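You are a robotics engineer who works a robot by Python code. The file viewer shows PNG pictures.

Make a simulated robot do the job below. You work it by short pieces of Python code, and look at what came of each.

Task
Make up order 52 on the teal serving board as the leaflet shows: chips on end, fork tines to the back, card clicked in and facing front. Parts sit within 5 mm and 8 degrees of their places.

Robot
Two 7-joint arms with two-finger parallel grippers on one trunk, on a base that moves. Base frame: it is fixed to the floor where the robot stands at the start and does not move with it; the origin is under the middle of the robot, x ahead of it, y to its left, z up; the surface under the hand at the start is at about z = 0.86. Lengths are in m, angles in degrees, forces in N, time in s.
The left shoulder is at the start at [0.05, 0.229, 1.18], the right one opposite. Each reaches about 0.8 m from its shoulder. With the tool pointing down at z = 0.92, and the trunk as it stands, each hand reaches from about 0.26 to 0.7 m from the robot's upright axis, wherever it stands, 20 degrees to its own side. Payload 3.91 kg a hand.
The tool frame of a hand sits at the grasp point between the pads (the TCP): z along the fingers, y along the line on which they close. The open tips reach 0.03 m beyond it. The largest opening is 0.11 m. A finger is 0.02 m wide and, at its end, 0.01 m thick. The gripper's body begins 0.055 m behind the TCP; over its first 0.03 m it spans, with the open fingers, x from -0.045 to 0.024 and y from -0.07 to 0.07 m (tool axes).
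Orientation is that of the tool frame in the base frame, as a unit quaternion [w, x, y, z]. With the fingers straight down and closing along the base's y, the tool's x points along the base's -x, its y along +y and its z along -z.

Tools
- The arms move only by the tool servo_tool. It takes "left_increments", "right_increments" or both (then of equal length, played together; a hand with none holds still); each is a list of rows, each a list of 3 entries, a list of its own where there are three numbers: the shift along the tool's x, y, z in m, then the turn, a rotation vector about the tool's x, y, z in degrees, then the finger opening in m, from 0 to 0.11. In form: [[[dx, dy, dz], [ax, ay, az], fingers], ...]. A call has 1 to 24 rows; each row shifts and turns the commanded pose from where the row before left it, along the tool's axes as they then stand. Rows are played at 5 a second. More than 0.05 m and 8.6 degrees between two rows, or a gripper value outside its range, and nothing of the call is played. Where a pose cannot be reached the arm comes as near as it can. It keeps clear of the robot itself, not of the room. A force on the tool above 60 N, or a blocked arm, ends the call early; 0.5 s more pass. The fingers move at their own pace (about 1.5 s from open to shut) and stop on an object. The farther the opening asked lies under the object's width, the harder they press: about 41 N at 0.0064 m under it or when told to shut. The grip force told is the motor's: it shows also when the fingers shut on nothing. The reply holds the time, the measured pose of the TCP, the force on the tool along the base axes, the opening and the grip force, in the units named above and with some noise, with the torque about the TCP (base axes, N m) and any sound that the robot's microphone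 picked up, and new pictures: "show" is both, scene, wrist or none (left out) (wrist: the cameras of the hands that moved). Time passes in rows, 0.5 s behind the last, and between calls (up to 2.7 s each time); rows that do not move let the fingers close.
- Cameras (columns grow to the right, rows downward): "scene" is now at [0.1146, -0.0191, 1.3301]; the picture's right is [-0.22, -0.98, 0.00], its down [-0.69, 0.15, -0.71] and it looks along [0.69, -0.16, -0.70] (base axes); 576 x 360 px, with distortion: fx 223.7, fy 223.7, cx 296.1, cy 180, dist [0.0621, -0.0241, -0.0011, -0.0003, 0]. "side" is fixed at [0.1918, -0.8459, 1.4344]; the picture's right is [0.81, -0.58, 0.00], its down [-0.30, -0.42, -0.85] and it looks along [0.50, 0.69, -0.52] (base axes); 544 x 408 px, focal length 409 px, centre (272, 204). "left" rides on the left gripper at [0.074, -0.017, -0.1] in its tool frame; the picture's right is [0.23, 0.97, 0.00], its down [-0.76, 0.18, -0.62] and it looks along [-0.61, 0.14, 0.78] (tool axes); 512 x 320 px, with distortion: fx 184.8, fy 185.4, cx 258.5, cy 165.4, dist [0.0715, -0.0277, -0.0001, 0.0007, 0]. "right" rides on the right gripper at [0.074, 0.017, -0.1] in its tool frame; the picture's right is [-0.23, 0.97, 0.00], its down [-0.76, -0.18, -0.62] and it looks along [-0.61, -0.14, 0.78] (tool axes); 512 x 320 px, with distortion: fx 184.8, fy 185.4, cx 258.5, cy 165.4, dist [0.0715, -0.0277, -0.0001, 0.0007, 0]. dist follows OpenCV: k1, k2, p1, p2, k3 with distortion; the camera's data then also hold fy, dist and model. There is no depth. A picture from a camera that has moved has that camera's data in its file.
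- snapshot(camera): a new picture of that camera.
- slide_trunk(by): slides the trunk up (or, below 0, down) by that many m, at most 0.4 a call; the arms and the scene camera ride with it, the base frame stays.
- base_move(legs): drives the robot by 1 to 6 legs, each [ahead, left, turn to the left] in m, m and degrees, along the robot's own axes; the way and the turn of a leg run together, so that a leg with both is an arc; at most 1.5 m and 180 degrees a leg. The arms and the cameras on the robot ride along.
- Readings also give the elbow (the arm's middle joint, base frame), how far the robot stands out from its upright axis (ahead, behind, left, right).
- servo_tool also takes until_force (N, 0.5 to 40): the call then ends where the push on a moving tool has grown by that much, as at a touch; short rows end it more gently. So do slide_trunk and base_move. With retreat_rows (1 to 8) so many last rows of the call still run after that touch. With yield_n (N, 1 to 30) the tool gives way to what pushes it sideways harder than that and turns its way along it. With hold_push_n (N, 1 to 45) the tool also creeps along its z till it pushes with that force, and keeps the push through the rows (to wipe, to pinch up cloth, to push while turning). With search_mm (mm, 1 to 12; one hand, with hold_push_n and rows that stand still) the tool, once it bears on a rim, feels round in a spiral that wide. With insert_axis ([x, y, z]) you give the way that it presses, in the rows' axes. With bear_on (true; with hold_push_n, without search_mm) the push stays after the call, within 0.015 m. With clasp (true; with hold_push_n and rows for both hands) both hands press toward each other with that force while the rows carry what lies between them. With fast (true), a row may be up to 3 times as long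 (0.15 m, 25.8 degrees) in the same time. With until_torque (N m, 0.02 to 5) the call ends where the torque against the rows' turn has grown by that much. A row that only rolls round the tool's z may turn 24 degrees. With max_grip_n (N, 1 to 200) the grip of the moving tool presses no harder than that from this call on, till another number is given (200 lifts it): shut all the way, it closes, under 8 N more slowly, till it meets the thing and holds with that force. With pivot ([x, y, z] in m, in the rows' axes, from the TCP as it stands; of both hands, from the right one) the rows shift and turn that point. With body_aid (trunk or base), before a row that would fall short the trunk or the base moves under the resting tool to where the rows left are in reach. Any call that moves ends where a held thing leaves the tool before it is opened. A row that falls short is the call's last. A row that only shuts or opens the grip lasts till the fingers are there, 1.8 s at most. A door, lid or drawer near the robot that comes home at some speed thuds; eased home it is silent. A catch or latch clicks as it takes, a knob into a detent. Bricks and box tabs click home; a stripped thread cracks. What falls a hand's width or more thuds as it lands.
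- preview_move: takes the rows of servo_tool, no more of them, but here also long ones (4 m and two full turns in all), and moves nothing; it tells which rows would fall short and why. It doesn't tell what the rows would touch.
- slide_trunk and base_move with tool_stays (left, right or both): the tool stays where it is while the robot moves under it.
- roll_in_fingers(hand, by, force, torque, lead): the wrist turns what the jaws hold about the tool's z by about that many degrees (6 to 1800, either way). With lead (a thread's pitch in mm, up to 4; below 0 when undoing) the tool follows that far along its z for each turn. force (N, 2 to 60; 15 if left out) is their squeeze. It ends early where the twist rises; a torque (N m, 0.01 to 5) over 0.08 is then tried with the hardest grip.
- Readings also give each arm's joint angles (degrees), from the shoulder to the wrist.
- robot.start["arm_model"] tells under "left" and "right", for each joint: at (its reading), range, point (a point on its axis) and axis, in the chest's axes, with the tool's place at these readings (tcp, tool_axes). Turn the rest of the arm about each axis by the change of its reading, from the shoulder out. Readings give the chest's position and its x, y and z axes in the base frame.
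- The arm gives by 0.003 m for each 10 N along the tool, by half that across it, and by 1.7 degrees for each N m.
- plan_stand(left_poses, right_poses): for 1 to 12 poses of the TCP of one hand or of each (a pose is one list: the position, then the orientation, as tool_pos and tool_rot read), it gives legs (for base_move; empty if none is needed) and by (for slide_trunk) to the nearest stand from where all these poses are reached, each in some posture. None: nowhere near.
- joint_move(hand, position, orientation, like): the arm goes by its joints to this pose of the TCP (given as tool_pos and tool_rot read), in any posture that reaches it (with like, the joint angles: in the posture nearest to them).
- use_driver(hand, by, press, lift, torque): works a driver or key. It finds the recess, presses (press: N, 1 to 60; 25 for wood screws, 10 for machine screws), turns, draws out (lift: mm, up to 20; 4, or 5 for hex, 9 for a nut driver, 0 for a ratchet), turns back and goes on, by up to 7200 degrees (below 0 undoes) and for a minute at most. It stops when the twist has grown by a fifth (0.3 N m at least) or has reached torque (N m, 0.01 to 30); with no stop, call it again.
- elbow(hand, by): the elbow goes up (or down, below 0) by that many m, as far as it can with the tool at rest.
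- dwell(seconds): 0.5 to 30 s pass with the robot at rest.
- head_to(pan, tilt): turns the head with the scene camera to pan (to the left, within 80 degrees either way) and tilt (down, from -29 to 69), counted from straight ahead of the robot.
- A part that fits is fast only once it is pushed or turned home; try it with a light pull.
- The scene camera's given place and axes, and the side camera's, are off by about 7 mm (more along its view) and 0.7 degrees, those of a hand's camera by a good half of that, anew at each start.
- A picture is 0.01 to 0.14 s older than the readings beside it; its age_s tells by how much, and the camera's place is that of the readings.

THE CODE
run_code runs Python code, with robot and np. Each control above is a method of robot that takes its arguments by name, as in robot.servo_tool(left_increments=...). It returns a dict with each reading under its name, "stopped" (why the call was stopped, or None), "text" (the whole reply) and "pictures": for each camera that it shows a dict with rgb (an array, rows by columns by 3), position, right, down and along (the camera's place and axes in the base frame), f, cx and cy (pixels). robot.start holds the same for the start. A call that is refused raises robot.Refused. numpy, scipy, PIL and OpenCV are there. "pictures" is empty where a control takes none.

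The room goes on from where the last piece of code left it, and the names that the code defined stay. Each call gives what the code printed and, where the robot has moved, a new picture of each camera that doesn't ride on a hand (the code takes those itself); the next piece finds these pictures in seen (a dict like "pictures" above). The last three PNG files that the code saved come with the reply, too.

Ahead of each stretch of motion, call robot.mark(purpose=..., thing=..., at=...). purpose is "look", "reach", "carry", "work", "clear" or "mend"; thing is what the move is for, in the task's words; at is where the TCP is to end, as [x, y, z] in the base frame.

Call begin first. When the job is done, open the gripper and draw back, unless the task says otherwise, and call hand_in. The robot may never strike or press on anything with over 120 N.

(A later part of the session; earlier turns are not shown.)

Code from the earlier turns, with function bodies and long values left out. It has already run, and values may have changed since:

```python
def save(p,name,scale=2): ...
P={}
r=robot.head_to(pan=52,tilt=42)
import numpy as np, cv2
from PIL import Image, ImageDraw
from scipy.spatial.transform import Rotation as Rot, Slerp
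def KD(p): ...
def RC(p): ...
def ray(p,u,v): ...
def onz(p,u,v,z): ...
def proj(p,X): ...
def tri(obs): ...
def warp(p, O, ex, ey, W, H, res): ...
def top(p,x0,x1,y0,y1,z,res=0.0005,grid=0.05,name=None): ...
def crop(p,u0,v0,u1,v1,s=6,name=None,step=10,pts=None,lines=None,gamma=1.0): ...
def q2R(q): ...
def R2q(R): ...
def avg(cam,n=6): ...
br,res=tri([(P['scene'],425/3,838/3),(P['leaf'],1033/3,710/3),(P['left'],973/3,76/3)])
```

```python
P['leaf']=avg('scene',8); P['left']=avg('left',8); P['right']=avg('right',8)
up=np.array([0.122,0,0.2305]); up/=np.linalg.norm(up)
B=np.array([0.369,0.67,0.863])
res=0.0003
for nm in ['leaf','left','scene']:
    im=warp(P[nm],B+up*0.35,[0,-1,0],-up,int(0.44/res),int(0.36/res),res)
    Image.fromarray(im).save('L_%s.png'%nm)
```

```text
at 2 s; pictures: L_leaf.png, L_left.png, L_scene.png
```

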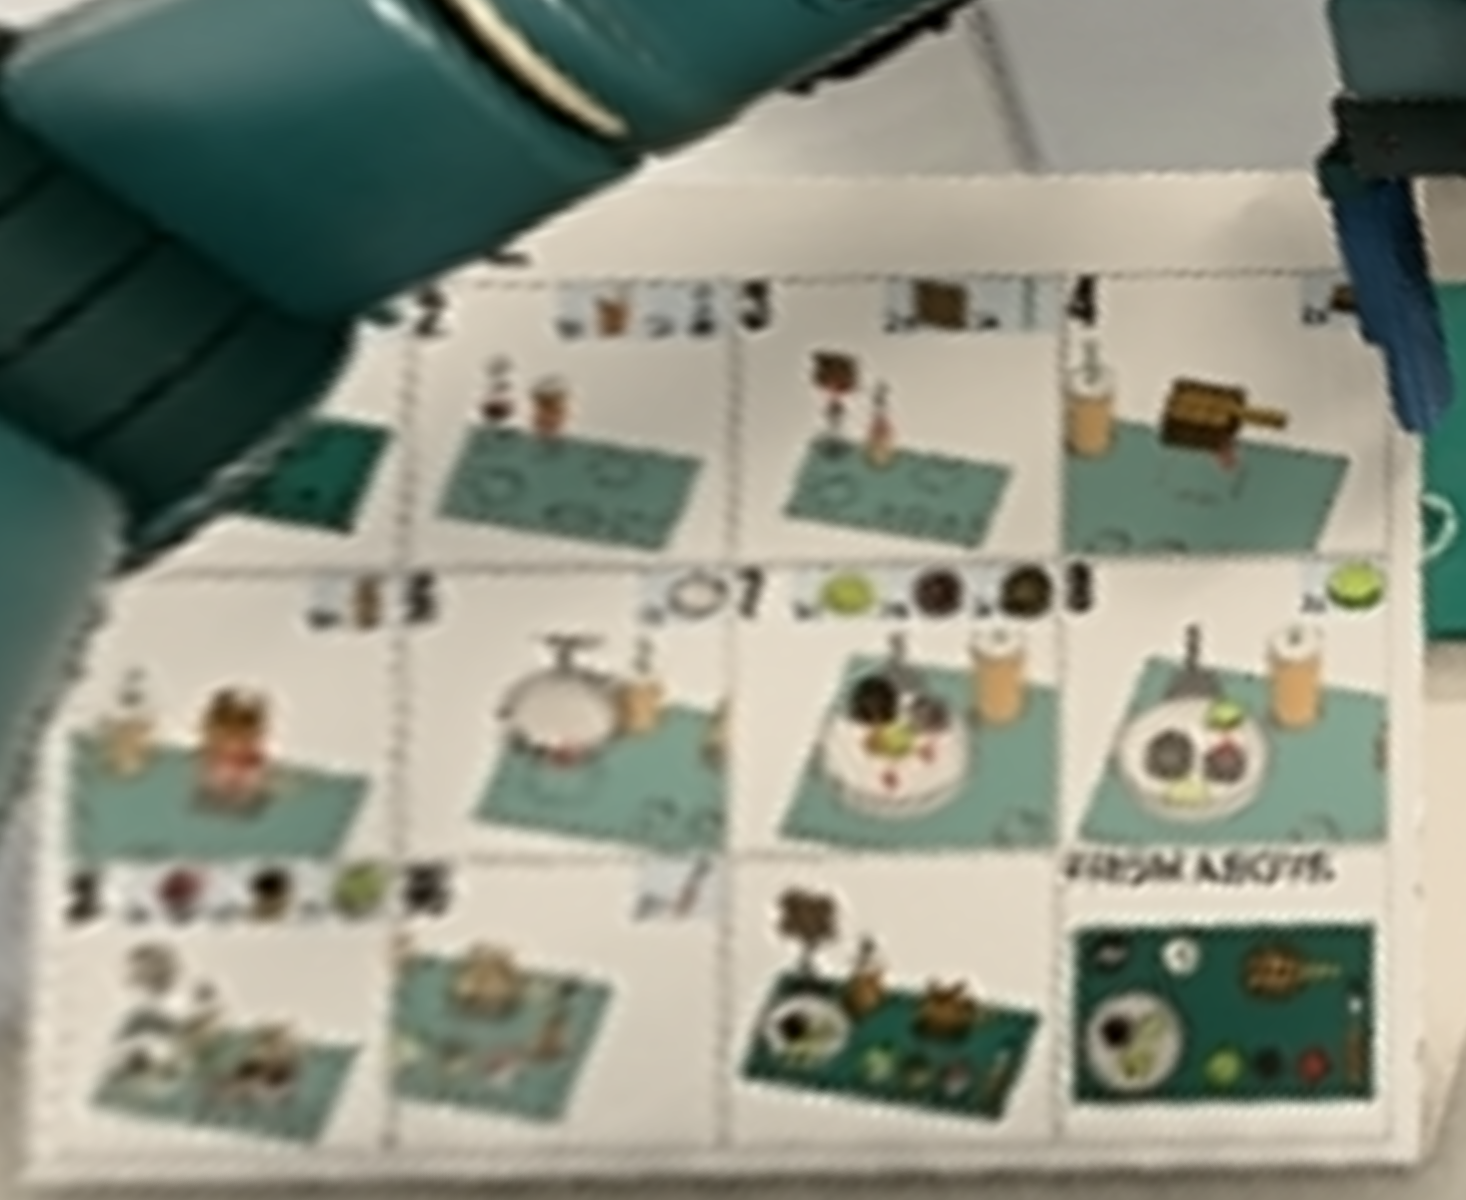

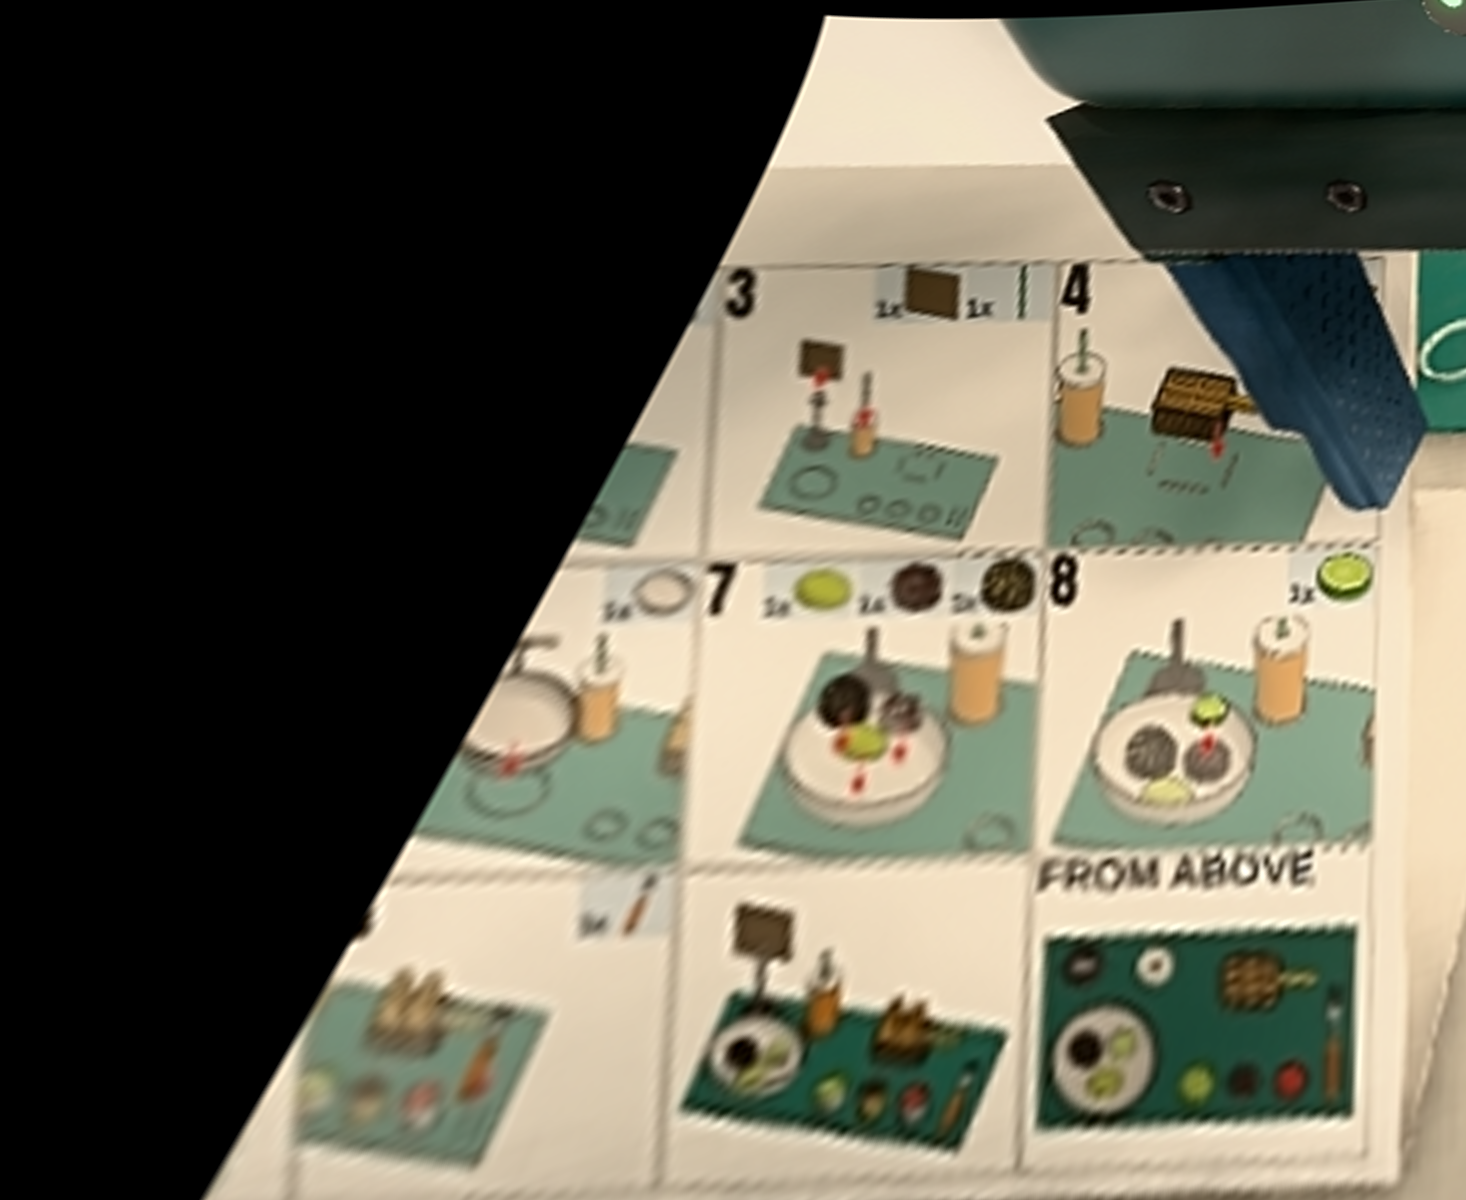

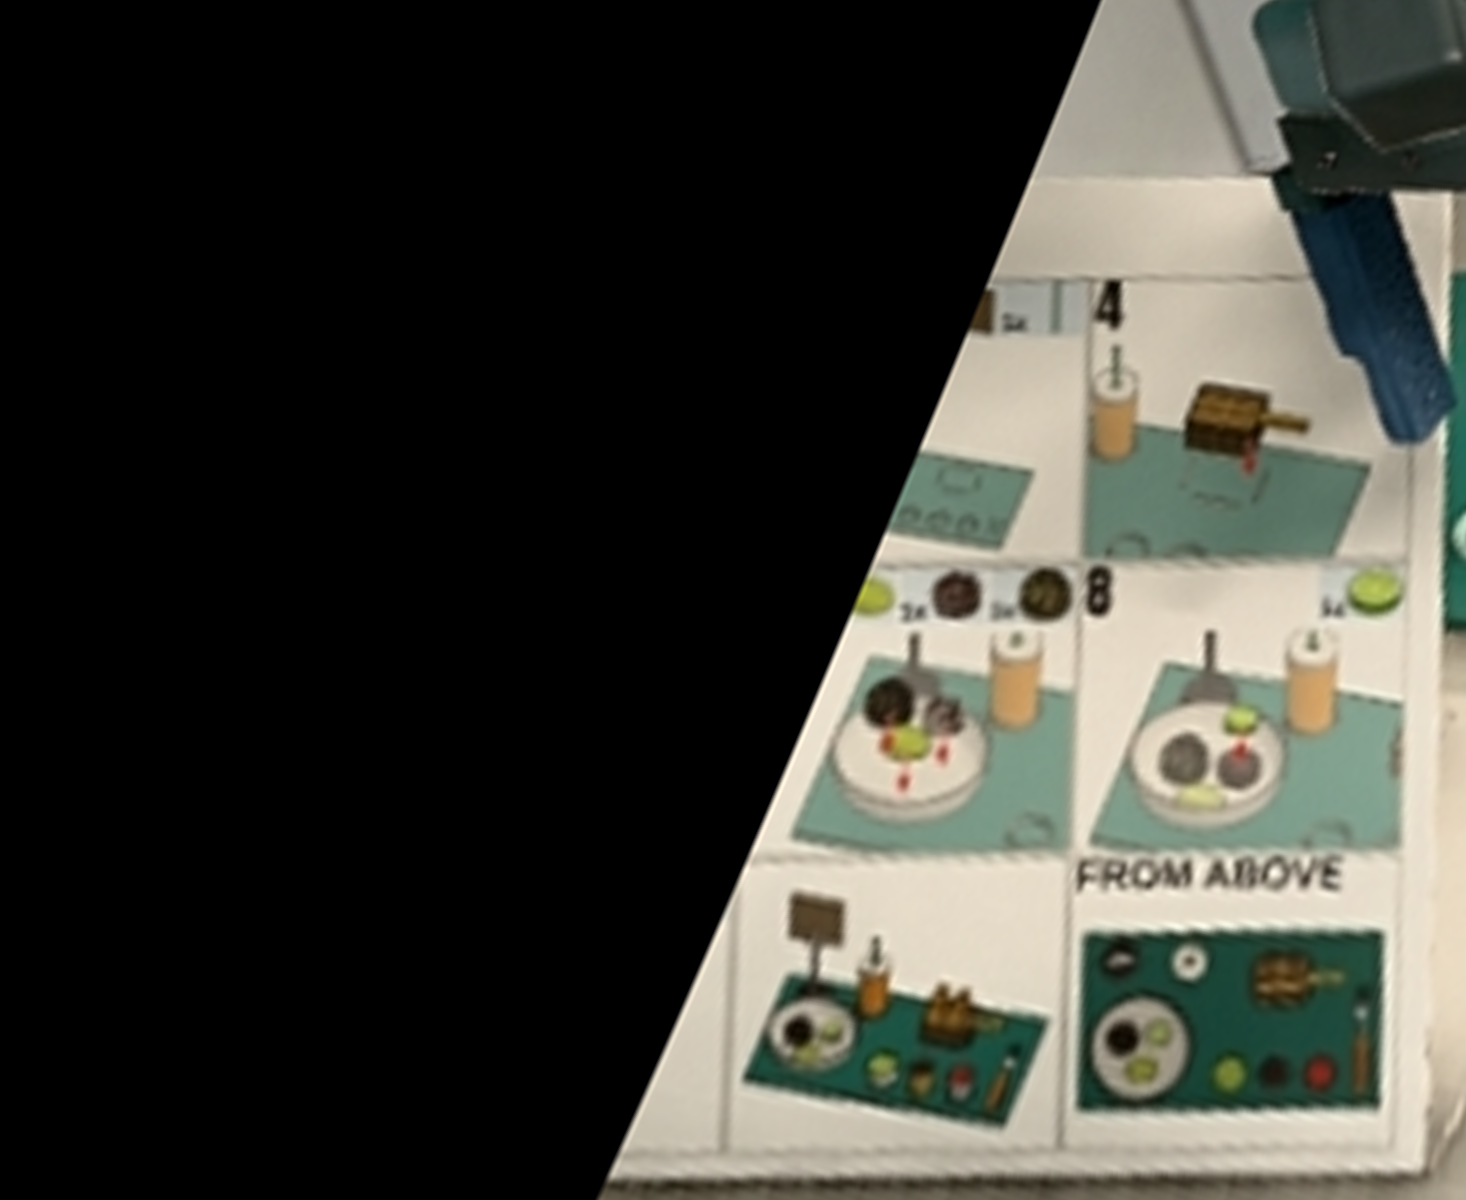

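```python
print('FR foot',onz(P['scene'],1210/3,942/3,0))
print('FL foot',onz(P['leaf'],810/3,808/3,0))
print('shelf corner L',tri([(P['scene'],367/3,975/3),(P['leaf'],895/3,715/3)]))
for z in [0.15,0.2,0.25,0.3,0.35,0.4]:
    print(z,onz(P['scene'],367/3,975/3,z).round(3),onz(P['scene'],1155/3,797/3,z).round(3),onz(P['leaf'],895/3,715/3,z).round(3))
print('table FR',onz(P['scene'],1588/3,662/3,.86),onz(P['right'],181/3,331/3,.86))
print('table BR',onz(P['scene'],1160/3,287/3,.86),onz(P['side'],544,262,.86))
print('table BL',onz(P['side'],219,105,.86),onz(P['side'],217,105,.86))
print('table FL',onz(P['leaf'],735/3,490/3,.86))
for (u,v) in [(78,365),(60,340),(0,308),(97,405)]:
    o,d=ray(P['side'],u,v)
    print((u,v),[ (o+d*(y-o[1])/d[1]).round(3) for y in (-0.1,0,0.1)])
crop(P['side'],0,0,272,408,3,'side.png',step=20,gamma=0.7)
crop(P['leaf'],100,150,400,360,5,'a.png',step=20,gamma=0.6)
import inspect
print([m for m in dir(robot) if not m.startswith('_')])
```

```text
FR foot [ 3.42787063e-01 -6.39985865e-01 -2.22044605e-16]
FL foot [0.36643299 0.68836122 0.        ]
shelf corner L (array([0.52209202, 0.61220654, 0.2614994 ]), array([0.0086, 0.0086]))
0.15 [0.556 0.671 0.15 ] [ 0.54  -0.602  0.15 ] [0.577 0.675 0.15 ]
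0.2 [0.537 0.642 0.2  ] [ 0.522 -0.577  0.2  ] [0.556 0.649 0.2  ]
0.25 [0.518 0.613 0.25 ] [ 0.504 -0.553  0.25 ] [0.535 0.624 0.25 ]
0.3 [0.5   0.583 0.3  ] [ 0.486 -0.528  0.3  ] [0.514 0.598 0.3  ]
0.35 [0.481 0.554 0.35 ] [ 0.468 -0.503  0.35 ] [0.494 0.573 0.35 ]
0.4 [0.462 0.525 0.4  ] [ 0.45  -0.479  0.4  ] [0.473 0.547 0.4  ]
table FR [ 0.31572887 -0.64914887  0.86      ] [ 0.31519581 -0.63233319  0.86      ]
table BR [ 1.03810362 -0.6634476   0.86      ] [ 1.0833603  -0.62779984  0.86      ]
table BL [1.048932   0.74778658 0.86      ] [1.0416714  0.75302399 0.86      ]
table FL [0.32360256 0.65883278 0.86      ]
(78, 365) [array([ 0.187, -0.1  ,  0.64 ]), array([0.187, 0.   , 0.533]), array([0.186, 0.1  , 0.426])]
(60, 340) [array([ 0.173, -0.1  ,  0.733]), array([0.17 , 0.   , 0.639]), array([0.167, 0.1  , 0.545])]
(0, 308) [array([ 0.102, -0.1  ,  0.87 ]), array([0.09 , 0.   , 0.794]), array([0.078, 0.1  , 0.718])]
(97, 405) [array([ 0.195, -0.1  ,  0.481]), array([0.195, 0.   , 0.353]), array([0.196, 0.1  , 0.225])]
['Refused', 'start']
at 2 s; pictures: side.png, a.png
```

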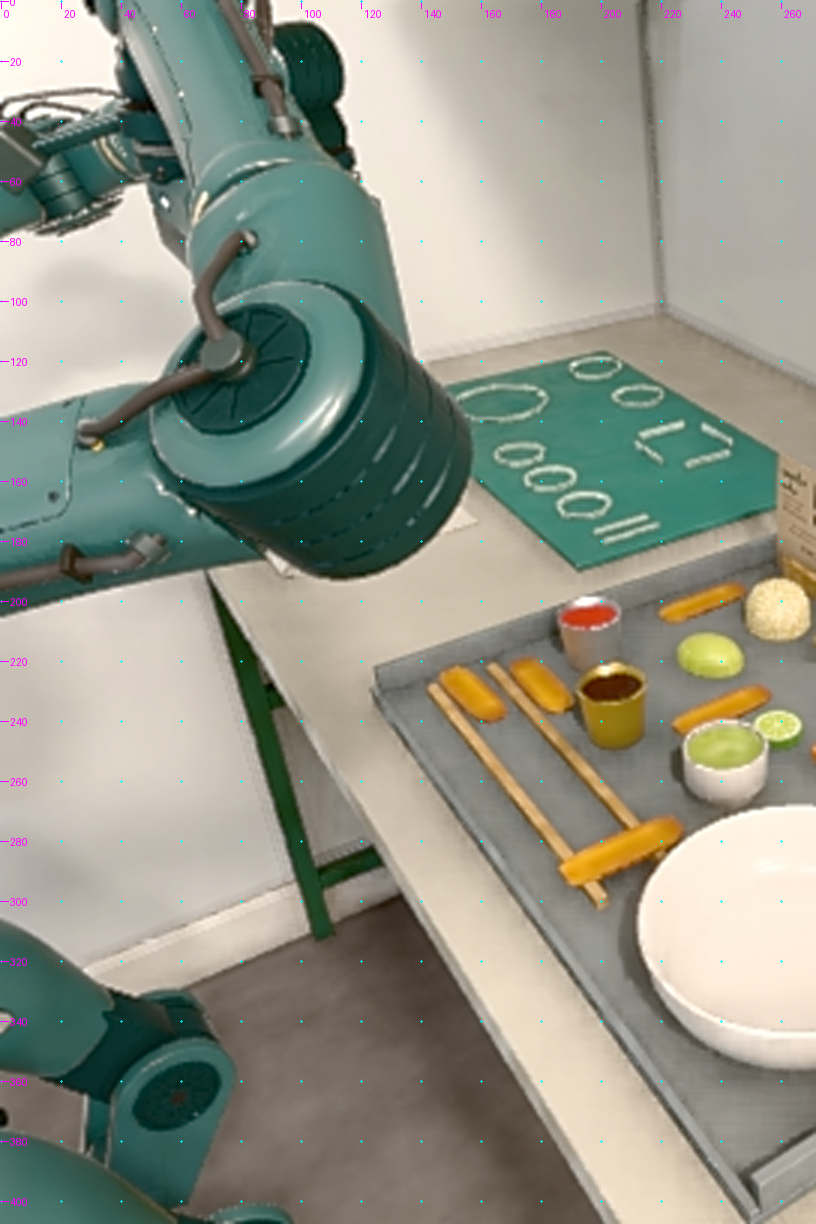

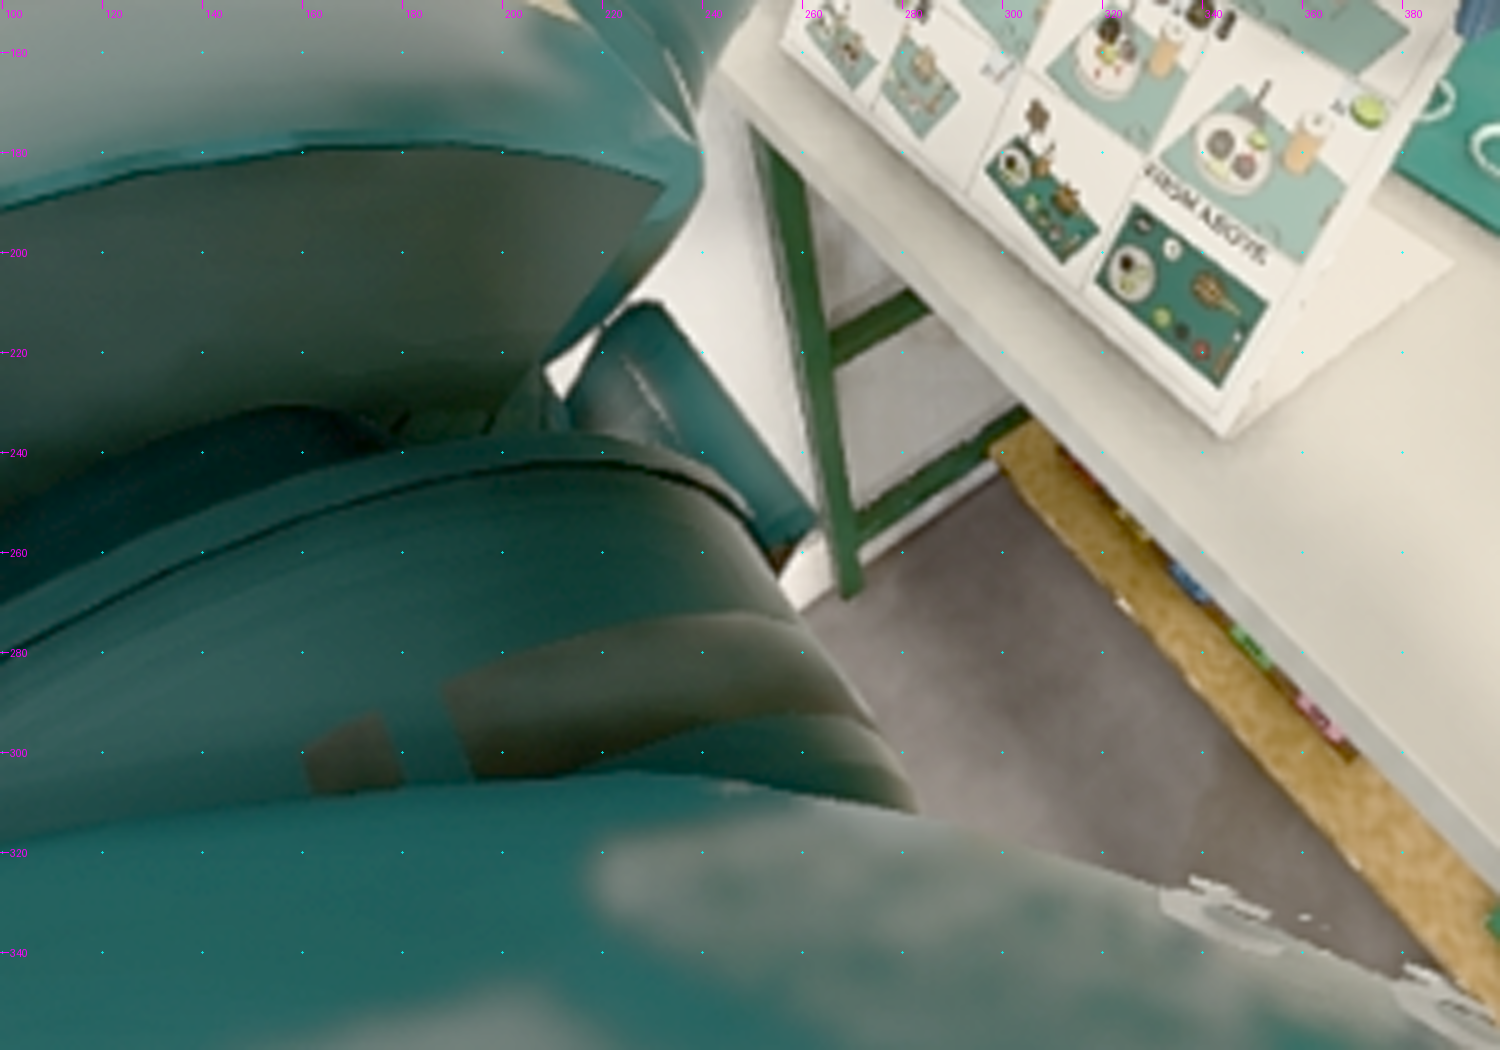

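```python
import time
open('/workdir/k.py','w').write('''
AM=robot.start['arm_model']
class Arm:
    def __init__(s,h):
        m=AM[h]; s.h=h
        s.q0=np.radians(m['at']); s.rng=np.radians(m['range']); s.p=np.array(m['point']); s.a=np.array(m['axis']); s.a/=np.linalg.norm(s.a,axis=1)[:,None]
        s.tcp=np.array(m['tcp']); s.R=np.array(m['tool_axes']).T
        u,_,vt=np.linalg.svd(s.R); s.R=u@vt
        s.K=[np.array([[0,-a[2],a[1]],[a[2],0,-a[0]],[-a[1],a[0],0]]) for a in s.a]
    def fk(s,q,full=False):
        R=np.eye(3);t=np.zeros(3);pts=[];ax=[]
        for i in range(7):
            pts.append(R@s.p[i]+t); ax.append(R@s.a[i])
            th=q[i]-s.q0[i]; K=s.K[i]; Ri=np.eye(3)+np.sin(th)*K+(1-np.cos(th))*K@K
            t=t+R@(s.p[i]-Ri@s.p[i]); R=R@Ri
        if full: return R@s.tcp+t,R@s.R,np.array(pts),np.array(ax)
        return R@s.tcp+t,R@s.R
    def ik(s,p,R,q,it=80,mid=0.0,marg=0.02):
        q=np.array(q,float)
        lo=s.rng[:,0]+marg;hi=s.rng[:,1]-marg
        for k in range(it):
            x,Rx,pts,ax=s.fk(q,True)
            e=np.r_[p-x,0.3*Rot.from_matrix(R@Rx.T).as_rotvec()]
            if np.linalg.norm(e)<2e-4 and (mid==0 or k>10): break
            J=np.r_[np.cross(ax,x-pts).T,0.3*ax.T]
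            w=np.ones(7)
            for _ in range(2):
                Jw=J*w; dq=Jw.T@np.linalg.solve(Jw@Jw.T+1e-4*np.eye(6),e)
                bad=((q<=lo+1e-6)&(dq<0))|((q>=hi-1e-6)&(dq>0))
                if not bad.any(): break
                w[bad]=0
            if mid and k<=10:
                g=-(q-s.rng.mean(1))/(np.ptp(s.rng,axis=1)/2); g=g**3
                dq=dq+mid*(np.eye(7)-np.linalg.pinv(J)@J)@g
            m=np.abs(dq).max()
            if m>0.3: dq*=0.3/m
            q=np.clip(q+dq,lo,hi)
        return q,np.linalg.norm(e)
ARM={h:Arm(h) for h in ('left','right')}
def Rz(d): return Rot.from_euler('z',d,degrees=True).as_matrix()
R0=np.array([[-1,0,0],[0,1,0],[0,0,-1.]])
def ori(yaw=0,tilt=0,tdir=0):
    # tool down, turned by yaw about the vertical, then the tips lean by tilt toward the heading tdir
    ax=np.array([np.sin(np.radians(tdir)),-np.cos(np.radians(tdir)),0])
    return Rot.from_rotvec(ax*np.radians(tilt)).as_matrix()@Rz(yaw)@R0
def toch(st,p,R):
    # st=(x,y,heading,chest z)
    C=Rz(st[2]); return C.T@(np.array(p)-[st[0],st[1],st[3]]),C.T@R
def joints_w(h,st,q):
    x,R,pts,ax=ARM[h].fk(q,True); C=Rz(st[2]); o=np.array([st[0],st[1],st[3]])
    return C@x+o,C@R,pts@C.T+o
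LB=np.array([0.369,0,0.863]); LU=np.array([0.468,0,0.884]); LN=np.array([-0.884,0,0.468])
def d_leaf(X):
    X=np.atleast_2d(X); s=np.clip((X-LB)@LU,0,0.30); y=np.clip(X[:,1],0.243,0.67)
    C=LB+s[:,None]*LU; C[:,1]=y
    return np.linalg.norm(X-C,axis=1)
def spheres(x,R,pts):
    S=[]
    for t in np.linspace(0,1,8): S.append((*(pts[1]*(1-t)+pts[3]*t),0.055))
    S.append((*pts[3],0.07))
    for t in np.linspace(0,1,10): S.append((*(pts[3]*(1-t)+pts[5]*t),0.047))
    S.append((*pts[5],0.055)); S.append((*pts[6],0.048))
    for y in (-0.045,0,0.045):
        for z in (-0.08,-0.11): S.append((*(x+R@[-0.01,y,z]),0.04))
    S.append((*(x+R@[0.074,0,-0.11]),0.04))
    for y in (-0.04,0.04):
        for z in (-0.04,-0.01,0.02): S.append((*(x+R@[0,y,z]),0.02))
    return np.array(S)
def clear_leaf(h,st,q):
    S=spheres(*joints_w(h,st,q)); return (d_leaf(S[:,:3])-S[:,3]).min()
def sols(h,st,p,R,n=30,seed=0):
    rs=np.random.RandomState(seed); A=ARM[h]; pc,Rc=toch(st,p,R); out=[]
    for i in range(n):
        q=A.q0 if i==0 else A.rng[:,0]+np.ptp(A.rng,axis=1)*rs.uniform(.1,.9,7)
        q,e=A.ik(pc,Rc,q)
        if e<1e-3:
            m=np.degrees(np.minimum(q-A.rng[:,0],A.rng[:,1]-q)).min()
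            out.append((m,q))
    out.sort(key=lambda t:-t[0]); return out
''')
exec(open('/workdir/k.py').read())
A=ARM['left']
print(np.linalg.norm(A.p[3]-A.p[1]),np.linalg.norm(A.p[5]-A.p[3]))
x,R,pts,ax=A.fk(np.radians([90,0,0,2,0,0,0]),True); print(pts.round(3),x.round(3),R.round(2))
top(P['side'],0.55,0.95,0.0,0.72,0.868,res=0.0006,name='t1.png')
for nm,(u,v) in dict(stand=(198,122),cup=(212,131.5),bowl=(166.5,133.5),s1=(172.5,151),s2=(182.5,159),s3=(194,167.5)).items(): print(nm,onz(P['side'],u,v,.87).round(3))
pv=robot.preview_move(left_increments=[[[0.1,0.1,0],[0,30,0],0.11]])
print(pv)
print(robot.plan_stand(left_poses=[[0.86,0.585,1.1]+R2q(Rot.from_matrix(ori(90)))]))
print(robot.plan_stand(left_poses=[[0.86,0.585,1.03]+R2q(Rot.from_matrix(ori(-90)))]))
```

```text
0.3106464710889213 0.3007370446087412
[[ 0.05   0.165  0.   ]
 [ 0.05   0.229  0.   ]
 [ 0.143  0.229 -0.   ]
 [ 0.36   0.229  0.02 ]
 [ 0.457  0.229  0.003]
 [ 0.661  0.229  0.01 ]
 [ 0.716  0.229  0.012]] [0.85  0.229 0.017] [[ 0.03  0.    1.  ]
 [ 0.    1.   -0.  ]
 [-1.    0.    0.03]]
stand [0.861 0.581 0.87 ]
cup [0.856 0.459 0.87 ]
bowl [0.71  0.539 0.87 ]
s1 [0.662 0.379 0.87 ]
s2 [0.662 0.301 0.87 ]
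s3 [0.665 0.224 0.87 ]
{'stopped': None, 'text': 'every row is in reach', 'every row is in reach': '', 'pictures': {}}
{'stopped': None, 'text': 'legs: [[0.075, 0.375, 0.0], [0.0, 0.0, -60.0]]\nby: 0.1', 'legs': [[0.075, 0.375, 0.0], [0.0, 0.0, -60.0]], 'by': 0.1, 'pictures': {}}
{'stopped': None, 'text': 'legs: [[0.075, 0.375, 0.0], [0.0, 0.0, -60.0]]\nby: 0.0', 'legs': [[0.075, 0.375, 0.0], [0.0, 0.0, -60.0]], 'by': 0.0, 'pictures': {}}
at 2 s; pictures: scene, side, t1.png
```

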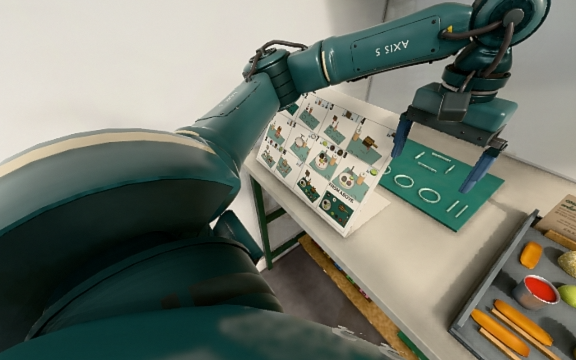

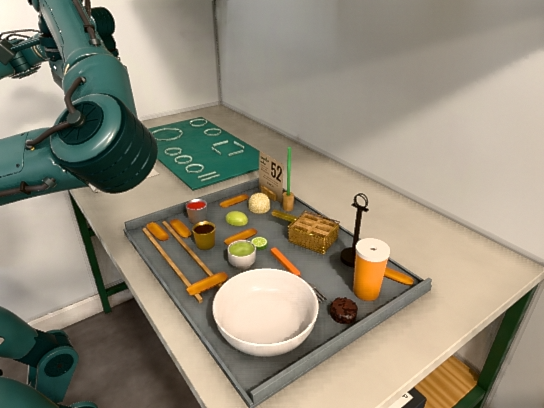

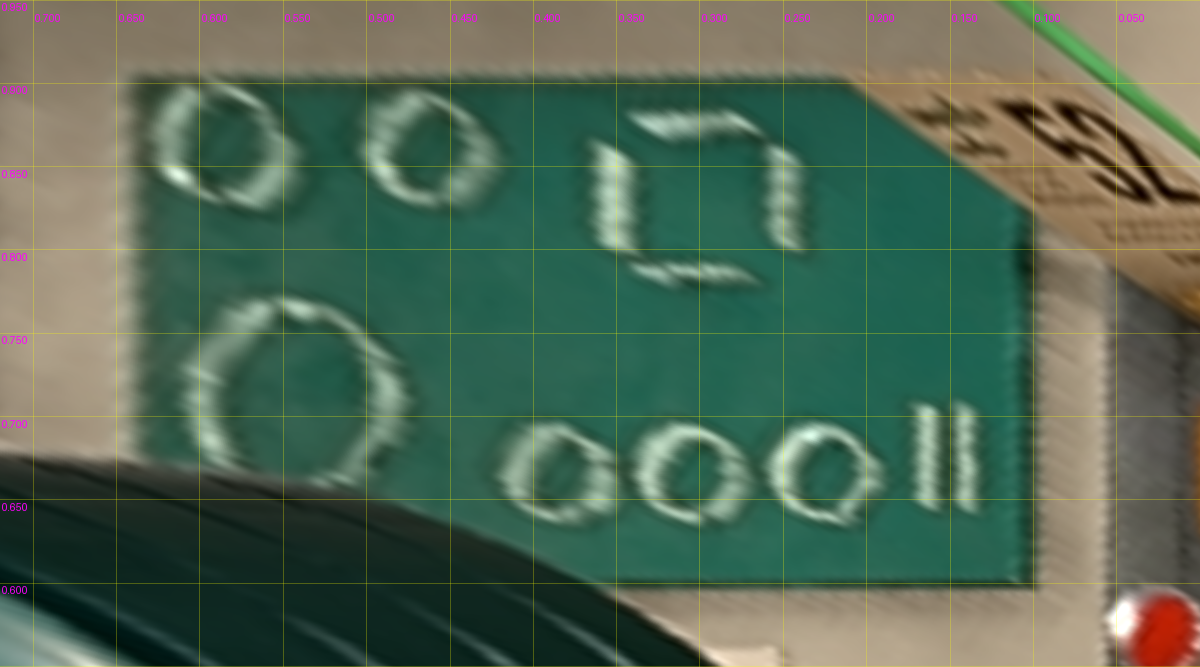

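```python
for z in (0,0.25):
    print([onz(P['right'],u,0,z)[:2].round(2).tolist() for u in range(0,512,51)])
open('/workdir/m.py','w').write('''
from scipy.interpolate import PchipInterpolator
ST={}
def upd(r):
    for k in r:
        if k not in ('pictures','text'): ST[k]=r[k]
    return r
def pose(h): return np.array(ST[h+'_tool_pos'],float),q2R(ST[h+'_tool_rot']).as_matrix()
def stand():
    c=ST['chest position']; ax=ST['chest axes'][0]
    return (c[0],c[1],np.degrees(np.arctan2(ax[1],ax[0])),c[2])
def path(p0,R0_,wps,v=0.04,w=7.5,blend=0.04,ease=True):
    # wps: list of (p,R or None); corners are rounded; gives poses row by row
    Ps=[np.array(p0,float)];Rs=[R0_]
    for p,R in wps: Ps.append(np.array(p,float)); Rs.append(Rs[-1] if R is None else R)
    Ps=np.array(Ps); Q=Rot.from_matrix(np.array(Rs))
    L=[max(np.linalg.norm(Ps[i+1]-Ps[i])/v,np.degrees((Q[i+1]*Q[i].inv()).magnitude())/w,1e-3) for i in range(len(Ps)-1)]
    T=np.r_[0,np.cumsum(L)]; sl=Slerp(T,Q)
    def lin(t): return np.array([np.interp(t,T,Ps[:,k]) for k in range(3)])
    def at(t):
        for i in range(1,len(T)-1):
            b=min(blend/v,0.45*L[i-1],0.45*L[i])
            if abs(t-T[i])<b:
                s=(t-T[i]+b)/(2*b)
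                return (1-s)**2*lin(T[i]-b)+2*s*(1-s)*Ps[i]+s*s*lin(T[i]+b),sl(t).as_matrix()
        return lin(t),sl(t).as_matrix()
    n=max(1,int(np.ceil(T[-1]+(1.3 if ease else 0))))
    wt=np.ones(n)
    if ease and n>=4: wt[0]=.55; wt[-1]=.4; wt[-2]=.8
    elif ease and n==3: wt[0]=.7; wt[-1]=.6
    ts=np.minimum(np.cumsum(wt)/wt.sum()*T[-1],T[-1])
    return [at(t) for t in ts]
def torows(p,R,poses,g):
    rows=[]
    for i,(pn,Rn) in enumerate(poses):
        gi=g[i] if hasattr(g,'__len__') else g
        rows.append([(R.T@(pn-p)).tolist(),np.degrees(Rot.from_matrix(R.T@Rn).as_rotvec()).tolist(),float(gi)])
        p,R=pn,Rn
    return rows
GR={'left':0.11,'right':0.11}
def sim(h,poses,st=None,q=None,verbose=True):
    st=stand() if st is None else st
    q=np.radians(ST[h+'_joint angles']) if q is None else q
    A=ARM[h]; out=[]
    for p,R in poses:
        q,e=A.ik(*toch(st,p,R),q,mid=0.02)
        m=np.degrees(np.minimum(q-A.rng[:,0],A.rng[:,1]-q))
        out.append((e,m.min(),clear_leaf(h,st,q)))
    out=np.array(out)
    if verbose: print('sim n',len(poses),'err %.4f marg %.0f leaf %.3f'%(out[:,0].max(),out[:,1].min(),out[:,2].min()),'q',np.degrees(q).round(0),'elbow',joints_w(h,st,q)[2][3].round(3))
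    return q
def rep(r,h):
    p,R=pose(h)
    extra=[l for l in r['text'].split('\\n') if not any(l.startswith(k) for k in ('time_s','left_','right_','trunk travel','robot x','stands out','chest ','head pan'))]
    print('t',r['time_s'],h,'pos',p.round(4),'z',R[:,2].round(3),'y',R[:,1].round(3),'F',r[h+'_wrist_force'],'T',r[h+'_ft_torque'],'w',r[h+'_width'],'gf',r[h+'_gripper_force'])
    print('   q',r[h+'_joint angles'],'elb',r[h+'_elbow'],'leaf %.3f'%clear_leaf(h,stand(),np.radians(r[h+'_joint angles'])),'stand',np.round(stand(),3),'stop',r['stopped'],extra)
def go(h,wps,g=None,v=0.04,w=7.5,blend=0.04,ease=True,dry=False,tail=0,gfrom=0,**kw):
    p,R=pose(h); poses=path(p,R,wps,v,w,blend,ease)
    g=GR[h] if g is None else g
    gs=[GR[h] if i<gfrom else g for i in range(len(poses))]
    rows=torows(p,R,poses,gs)+[[[0,0,0],[0,0,0],g]]*tail
    if dry:
        sim(h,poses)
        rr=rows
        if len(rows)>24:
            idx=np.unique(np.linspace(0,len(poses)-1,24).round().astype(int)); rr=torows(p,R,[poses[i] for i in idx],g)
        print(robot.preview_move(**{h+'_increments':rr})['text']); return
    k=int(np.ceil(len(rows)/24)); n=int(np.ceil(len(rows)/k))
    for i in range(0,len(rows),n):
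        r=upd(robot.servo_tool(**{h+'_increments':rows[i:i+n]},**kw))
        if r['stopped']: break
    GR[h]=g
    rep(r,h)
    pe,Re=pose(h); print('   miss mm',((pe-poses[-1][0])*1000).round(1),'deg %.2f'%np.degrees(Rot.from_matrix(Re@poses[-1][1].T).magnitude()))
    return r
def grip(h,g,**kw):
    r=upd(robot.servo_tool(**{h+'_increments':[[[0,0,0],[0,0,0],g]]},**kw)); GR[h]=g; rep(r,h); return r
def shot(cam,name,n=4):
    p=avg(cam,n); p['pose']={h:pose(h) for h in ('left','right')}; p['w']={h:ST[h+'_width'] for h in ('left','right')}; p['cam']=cam; p['st']=stand(); P[name]=p
    import pickle; pickle.dump(P,open('/workdir/P.pkl','wb')); return p
''')
exec(open('/workdir/m.py').read())
upd(robot.start)
for k,c in (('scene','scene'),('side','side'),('left','left'),('right','right'),('leaf','scene')):
    P[k]['pose']={h:pose(h) for h in ('left','right')}; P[k]['w']={h:0.11 for h in ('left','right')}; P[k]['cam']=c; P[k]['st']=stand()
st=(-0.0016,-0.0005,0,1.28)
p0,Rr=pose('left'); p0=p0+[0,0,0.1]
wA=[([0.39,0.30,1.19],ori(0,15)),([0.39,0.40,1.13],ori(0,38))]
ps=path(p0,Rr,wA); q=sim('left',ps,st)
wB=[([0.378,0.335,0.995],ori(0,60))]
ps2=path(*ps[-1],wB); q=sim('left',ps2,st,q)
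for t in (30,45,60):
    s=sols('left',st,[0.378,0.335,0.995],ori(0,t)); print(t,[(round(m),np.degrees(q).round(0).tolist()) for m,q in s[:3]])
```

```text
[[-0.16, -1.46], [-0.05, -1.16], [0.02, -0.9], [0.08, -0.65], [0.13, -0.4], [0.19, -0.14], [0.25, 0.11], [0.31, 0.37], [0.37, 0.62], [0.43, 0.88], [0.47, 1.17]]
[[-0.08, -1.21], [0.01, -0.97], [0.06, -0.76], [0.11, -0.55], [0.15, -0.35], [0.2, -0.14], [0.25, 0.07], [0.3, 0.27], [0.35, 0.47], [0.39, 0.68], [0.43, 0.92]]
sim n 8 err 0.0000 marg 9 leaf 0.068 q [  77.  102.  -79.  132. -111.   56. -142.] elbow [0.005 0.536 1.294]
sim n 6 err 0.0588 marg 1 leaf 0.033 q [ 116.  113. -146.  136. -163.   32. -123.] elbow [-0.042  0.519  1.217]
30 [(12, [-9.0, 75.0, -11.0, 132.0, -138.0, 64.0, -130.0]), (12, [2.0, 82.0, -26.0, 132.0, -137.0, 59.0, -124.0]), (12, [61.0, 86.0, -88.0, 132.0, -138.0, 54.0, -118.0])]
45 [(9, [-19.0, 21.0, 17.0, 135.0, 25.0, -73.0, 4.0]), (9, [-29.0, 62.0, 5.0, 135.0, 22.0, -55.0, 47.0]), (9, [15.0, 89.0, -52.0, 135.0, 11.0, -47.0, 82.0])]
60 [(10, [12.0, 88.0, -60.0, 134.0, -25.0, -49.0, 106.0]), (10, [-26.0, 10.0, 21.0, 134.0, 28.0, -52.0, -10.0]), (10, [-37.0, 47.0, 8.0, 134.0, 4.0, -40.0, 44.0])]
at 2 s; pictures: none, as the robot has not moved
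```

```python
CAM={'left':dict(t=np.array([0.074,-0.017,-0.1]),R=None),'right':dict(t=np.array([0.074,0.017,-0.1]),R=None)}
for h in CAM:
    p,R=P[h]['pose'][h]
    CAM[h]['R']=RC(P[h])@R; CAM[h]['t']=R.T@(P[h]['position']-p); print(h,CAM[h]['t'].round(4),CAM[h]['R'].round(4).tolist())
def vcam(h,p,R):
    d=dict(P[h]); M=CAM[h]['R']@R.T; d.update(position=p+R@CAM[h]['t'],right=M[0],down=M[1],along=M[2]); return d
mask=np.ones((320,512),np.uint8)
cv2.fillPoly(mask,[np.array([(0,320),(70,245),(52,215),(90,168),(105,168),(175,106),(194,108),(194,140),(168,186),(340,210),(318,160),(330,139),(348,142),(412,220),(452,278),(480,320)])],0)
mask[:5]=0;mask[:,:6]=0;mask[:,-6:]=0
def LP(c,r): return np.array([0.369,0.67-c*0.0003,0.863])+LU*(0.35-r*0.0003)
tv=[LP(c,r) for c,r in [(1060,915),(1390,915),(1390,1125),(1060,1125),(1220,1020),(1220,915),(1220,1125)]]
p8=[LP(c,r) for c,r in [(1100,680),(1290,680),(1290,830),(1100,830)]]
def foot(c,X):
    u=proj(c,[X,X+[0,1e-3,0],X+LU*1e-3]); J=u[1:]-u[0]
    return 1/np.linalg.svd(J)[1]
def vis(c,Xs):
    u=proj(c,Xs).round().astype(int)
    if (u[:,0]<0).any() or (u[:,0]>511).any() or (u[:,1]<0).any() or (u[:,1]>319).any(): return False
    return mask[u[:,1],u[:,0]].all()
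rs=np.random.RandomState(1); cand=[]
for i in range(60000):
    p=rs.uniform([0.28,0.12,0.92],[0.46,0.48,1.1]); a=(rs.uniform(-70,70),rs.uniform(0,45),rs.uniform(-120,120))
    R=ori(*a); c=vcam('left',p,R)
    if not vis(c,tv): continue
    f=foot(c,LP(1130,1040))
    if f.max()>0.95: continue
    pts=np.array([p+R@[x,y,z] for x,y,z in [(sx*.012,sy*.068,z) for sx in(-1,1) for sy in (-1,1) for z in (0.03,-0.01)]+[(x,y,z) for x in (-0.045,0.024) for y in (-0.075,0,0.075) for z in (-0.055,-0.12)]])
    if d_leaf(pts).min()<0.022 or pts[:,2].min()<0.89 or (((pts-LB)@LN<0)&(pts[:,1]>0.22)).any(): continue
    cand.append((f.max(),vis(c,p8),p,a,f,foot(c,LP(1190,760))))
cand.sort(key=lambda t:t[0]); print(len(cand))
n=0
for f,v8,p,a,ff,f8 in cand:
    ps=path(p0,Rr,[(p,ori(*a))]); q=np.radians(ST['left_joint angles']); ok=True
    for pp,RR in ps:
        q,e=A.ik(*toch(st,pp,RR),q,mid=0.02,marg=0.1)
        if e>1e-3: ok=False;break
    if ok:
        print(ff.round(2),v8,f8.round(2),p.round(3),np.round(a),np.degrees(q).round(0)); n+=1
        if n>25: break
print(foot(P['left'],LP(1130,1040)))
```

```text
left [ 0.0728 -0.0183 -0.1005] [[0.2274, 0.9738, -0.0003], [-0.7624, 0.1778, -0.6222], [-0.6059, 0.1418, 0.7828]]
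right [ 0.0744  0.0158 -0.099 ] [[-0.2271, 0.9739, 0.0003], [-0.7623, -0.1776, -0.6224], [-0.6061, -0.1415, 0.7827]]
42
[0.59 0.85] False [0.69 0.88] [0.344 0.229 1.01 ] [-31.  32. -55.] [  59.   83.  -84.  134. -109.   44. -157.]
[0.83 0.86] True [0.83 0.85] [0.37  0.144 0.947] [-20.  26.  14.] [  75.   39. -110.  127. -142.   83. -101.]
[0.6  0.88] False [0.73 0.95] [0.347 0.227 1.058] [-26.  39. -54.] [  61.   88.  -79.  138. -101.   40. -157.]
[0.76 0.9 ] False [0.88 0.98] [0.368 0.389 1.014] [-7. 33. 16.] [  65.   93.  -91.  134. -142.   57. -128.]
[0.78 0.92] False [0.67 0.84] [0.337 0.391 0.96 ] [19. 24. 16.] [  58.   92.  -92.  130. -139.   54. -104.]
[0.61 0.92] False [0.49 0.7 ] [0.332 0.184 0.946] [-51.  13.  48.] [  77.   46. -109.  128. -124.   83. -142.]
[0.67 0.92] False [0.58 0.8 ] [0.304 0.192 0.945] [-51.  17.  23.] [  74.   51. -112.  137. -138.   83. -137.]
[0.81 0.93] False [0.93 1.02] [0.376 0.419 1.009] [-15.  31.   2.] [  63.   98.  -88.  126. -127.   43. -150.]
[0.81 0.93] True [0.86 1.  ] [0.344 0.128 0.951] [-28.  34.  17.] [  79.   30. -120.  131. -149.   93.  -95.]
[0.66 0.93] False [0.56 0.78] [0.3   0.192 0.94 ] [-54.  17.  33.] [  76.   48. -115.  136. -137.   84. -137.]
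[1.43832854 2.49752029]
at 2 s; pictures: none, as the robot has not moved
```

```python
mask=np.ones((320,512),np.uint8)
cv2.fillPoly(mask,[np.array([(0,320),(70,245),(110,170),(215,110),(305,125),(350,200),(420,220),(452,278),(480,320)])],0)
mask[:5]=0;mask[:,:6]=0;mask[:,-6:]=0
def score(x):
    p=x[:3];R=ori(*x[3:]);c=vcam('left',p,R)
    if not vis(c,tv) or not vis(c,p8): return 9
    pts=np.array([p+R@[x,y,z] for x,y,z in [(sx*.012,sy*.035,z) for sx in(-1,1) for sy in (-1,1) for z in (0.03,-0.01)]+[(x,y,z) for x in (-0.045,0.024) for y in (-0.075,0,0.075) for z in (-0.055,-0.12)]])
    if d_leaf(pts).min()<0.025 or pts[:,2].min()<0.895 or (((pts-LB)@LN<0)&(pts[:,1]>0.22)).any() or p[1]<0.12: return 9
    q,e=A.ik(*toch(st,p,R),np.radians([75,39,-110,127,-142,83,-101]),marg=0.15)
    if e>1e-3: return 9
    f=foot(c,LP(1130,1040)); f8=foot(c,LP(1190,760))
    return f.max()+0.3*f.min()+0.5*f8.max()
x=np.array([0.36,0.144,0.95,-20,26,14]); s=score(x); print(s)
for i in range(5000):
    y=x+rs.randn(6)*np.array([.01,.01,.01,4,3,8])*rs.choice([.3,1,2]); t=score(y)
    if t<s: x,s=y,t
print(x.round(3),s); c=vcam('left',x[:3],ori(*x[3:])); print(foot(c,LP(1130,1040)),foot(c,LP(1190,760)),proj(c,tv+p8).round())
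xl=x
ps=path(p0,Rr,[(x[:3],ori(*x[3:]))]); q=sim('left',ps,st)
```

```text
1.6052777298313547
[  0.368   0.186   0.952 -30.853  26.682  -4.379] 1.2331396478562262
[0.57244442 0.69373111] [0.59770516 0.73535041] [[504. 100.]
 [349. 136.]
 [333.  57.]
 [485.   9.]
 [416.  76.]
 [424. 118.]
 [408.  32.]
 [502. 203.]
 [410. 216.]
 [398. 159.]
 [491. 141.]]
sim n 9 err 0.0000 marg 10 leaf 0.007 q [  68.   56. -104.  132. -148.   71. -122.] elbow [0.223 0.475 1.206]
at 2 s; pictures: none, as the robot has not moved
```

```python
tgt=np.array([0.366,0.18,0.954])
robot.mark(purpose="look", thing="leaflet", at=tgt.tolist())
r=upd(robot.slide_trunk(by=0.1)); rep(r,'left')
shot('left','L1'); shot('scene','S1'); shot('right','R1')
go('left',[(tgt,ori(-31,26,-4))],g=0.035,dry=True)
r=go('left',[(tgt,ori(-31,26,-4))],g=0.035)
print(r['text'])
shot('left','L2',12)
save(P['L2'],'a.png',3)
```

```text
t 3.5 left pos [0.4479 0.1707 1.2106] z [-0.002  0.    -1.   ] y [0. 1. 0.] F [-0.6, 0.0, 1.1] T [-0.02, 0.0, -0.01] w 0.1098 gf 0.1
   q [93.8, 39.7, -72.8, 100.4, -83.3, 108.7, -117.7] elb [0.2991, 0.4124, 1.3012] leaf 0.072 stand [1.00e-03 0.00e+00 0.00e+00 1.28e+00] stop None []
sim n 9 err 0.0000 marg 10 leaf 0.013 q [  69.   55. -104.  132. -148.   73. -121.] elbow [0.232 0.471 1.206]
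every row is in reach
t 5.8 left pos [0.3686 0.1786 0.9542] z [ 0.438 -0.032 -0.898] y [0.469 0.861 0.198] F [-0.9, -0.8, 0.7] T [0.01, 0.01, -0.01] w 0.0353 gf 0.0
   q [65.8, 54.8, -100.3, 131.8, -147.6, 73.7, -122.6] elb [0.2242, 0.4718, 1.1988] leaf 0.013 stand [0.    0.    0.    1.281] stop None ["left joints allow a turn about the tool's z of: [80.0, -340.0]"]
   miss mm [ 2.6 -1.4  0.2] deg 0.13
time_s: 5.8
left_tool_pos: [0.3686, 0.1786, 0.9542]
left_tool_rot: [0.221, 0.26, 0.939, 0.044]
left_wrist_force: [-0.9, -0.8, 0.7]
left_ft_torque: [0.01, 0.01, -0.01]
left_width: 0.0353
left_gripper_force: 0.0
left_joint angles: [65.8, 54.8, -100.3, 131.8, -147.6, 73.7, -122.6]
left_elbow: [0.2242, 0.4718, 1.1988]
right_tool_pos: [0.3186, -0.1495, 1.2993]
right_tool_rot: [0.0, 0.0, 1.0, 0.0]
right_wrist_force: [-0.2, 0.0, -1.2]
right_ft_torque: [-0.02, 0.0, 0.01]
right_width: 0.11
right_gripper_force: 0.1
right_joint angles: [106.5, 41.0, -65.3, 117.9, 119.9, -113.7, 86.2]
right_elbow: [0.2822, -0.4212, 1.3582]
left joints allow a turn about the tool's z of: [80.0, -340.0]
trunk travel left (down, up): [-0.5, 0.003]
robot x, y, heading: [0.002, -0.0025, 0.1]
stands out: [0.402, 0.295, 0.533, 0.487]
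chest position: [0.0005, 0.0001, 1.2807]
chest axes: [[1.0, 0.0, 0.0], [0.0, 1.0, 0.0], [0.0, 0.0, 1.0]]
head pan, tilt: [51.9, 42.1]
at 6 s; pictures: scene, side, a.png
```

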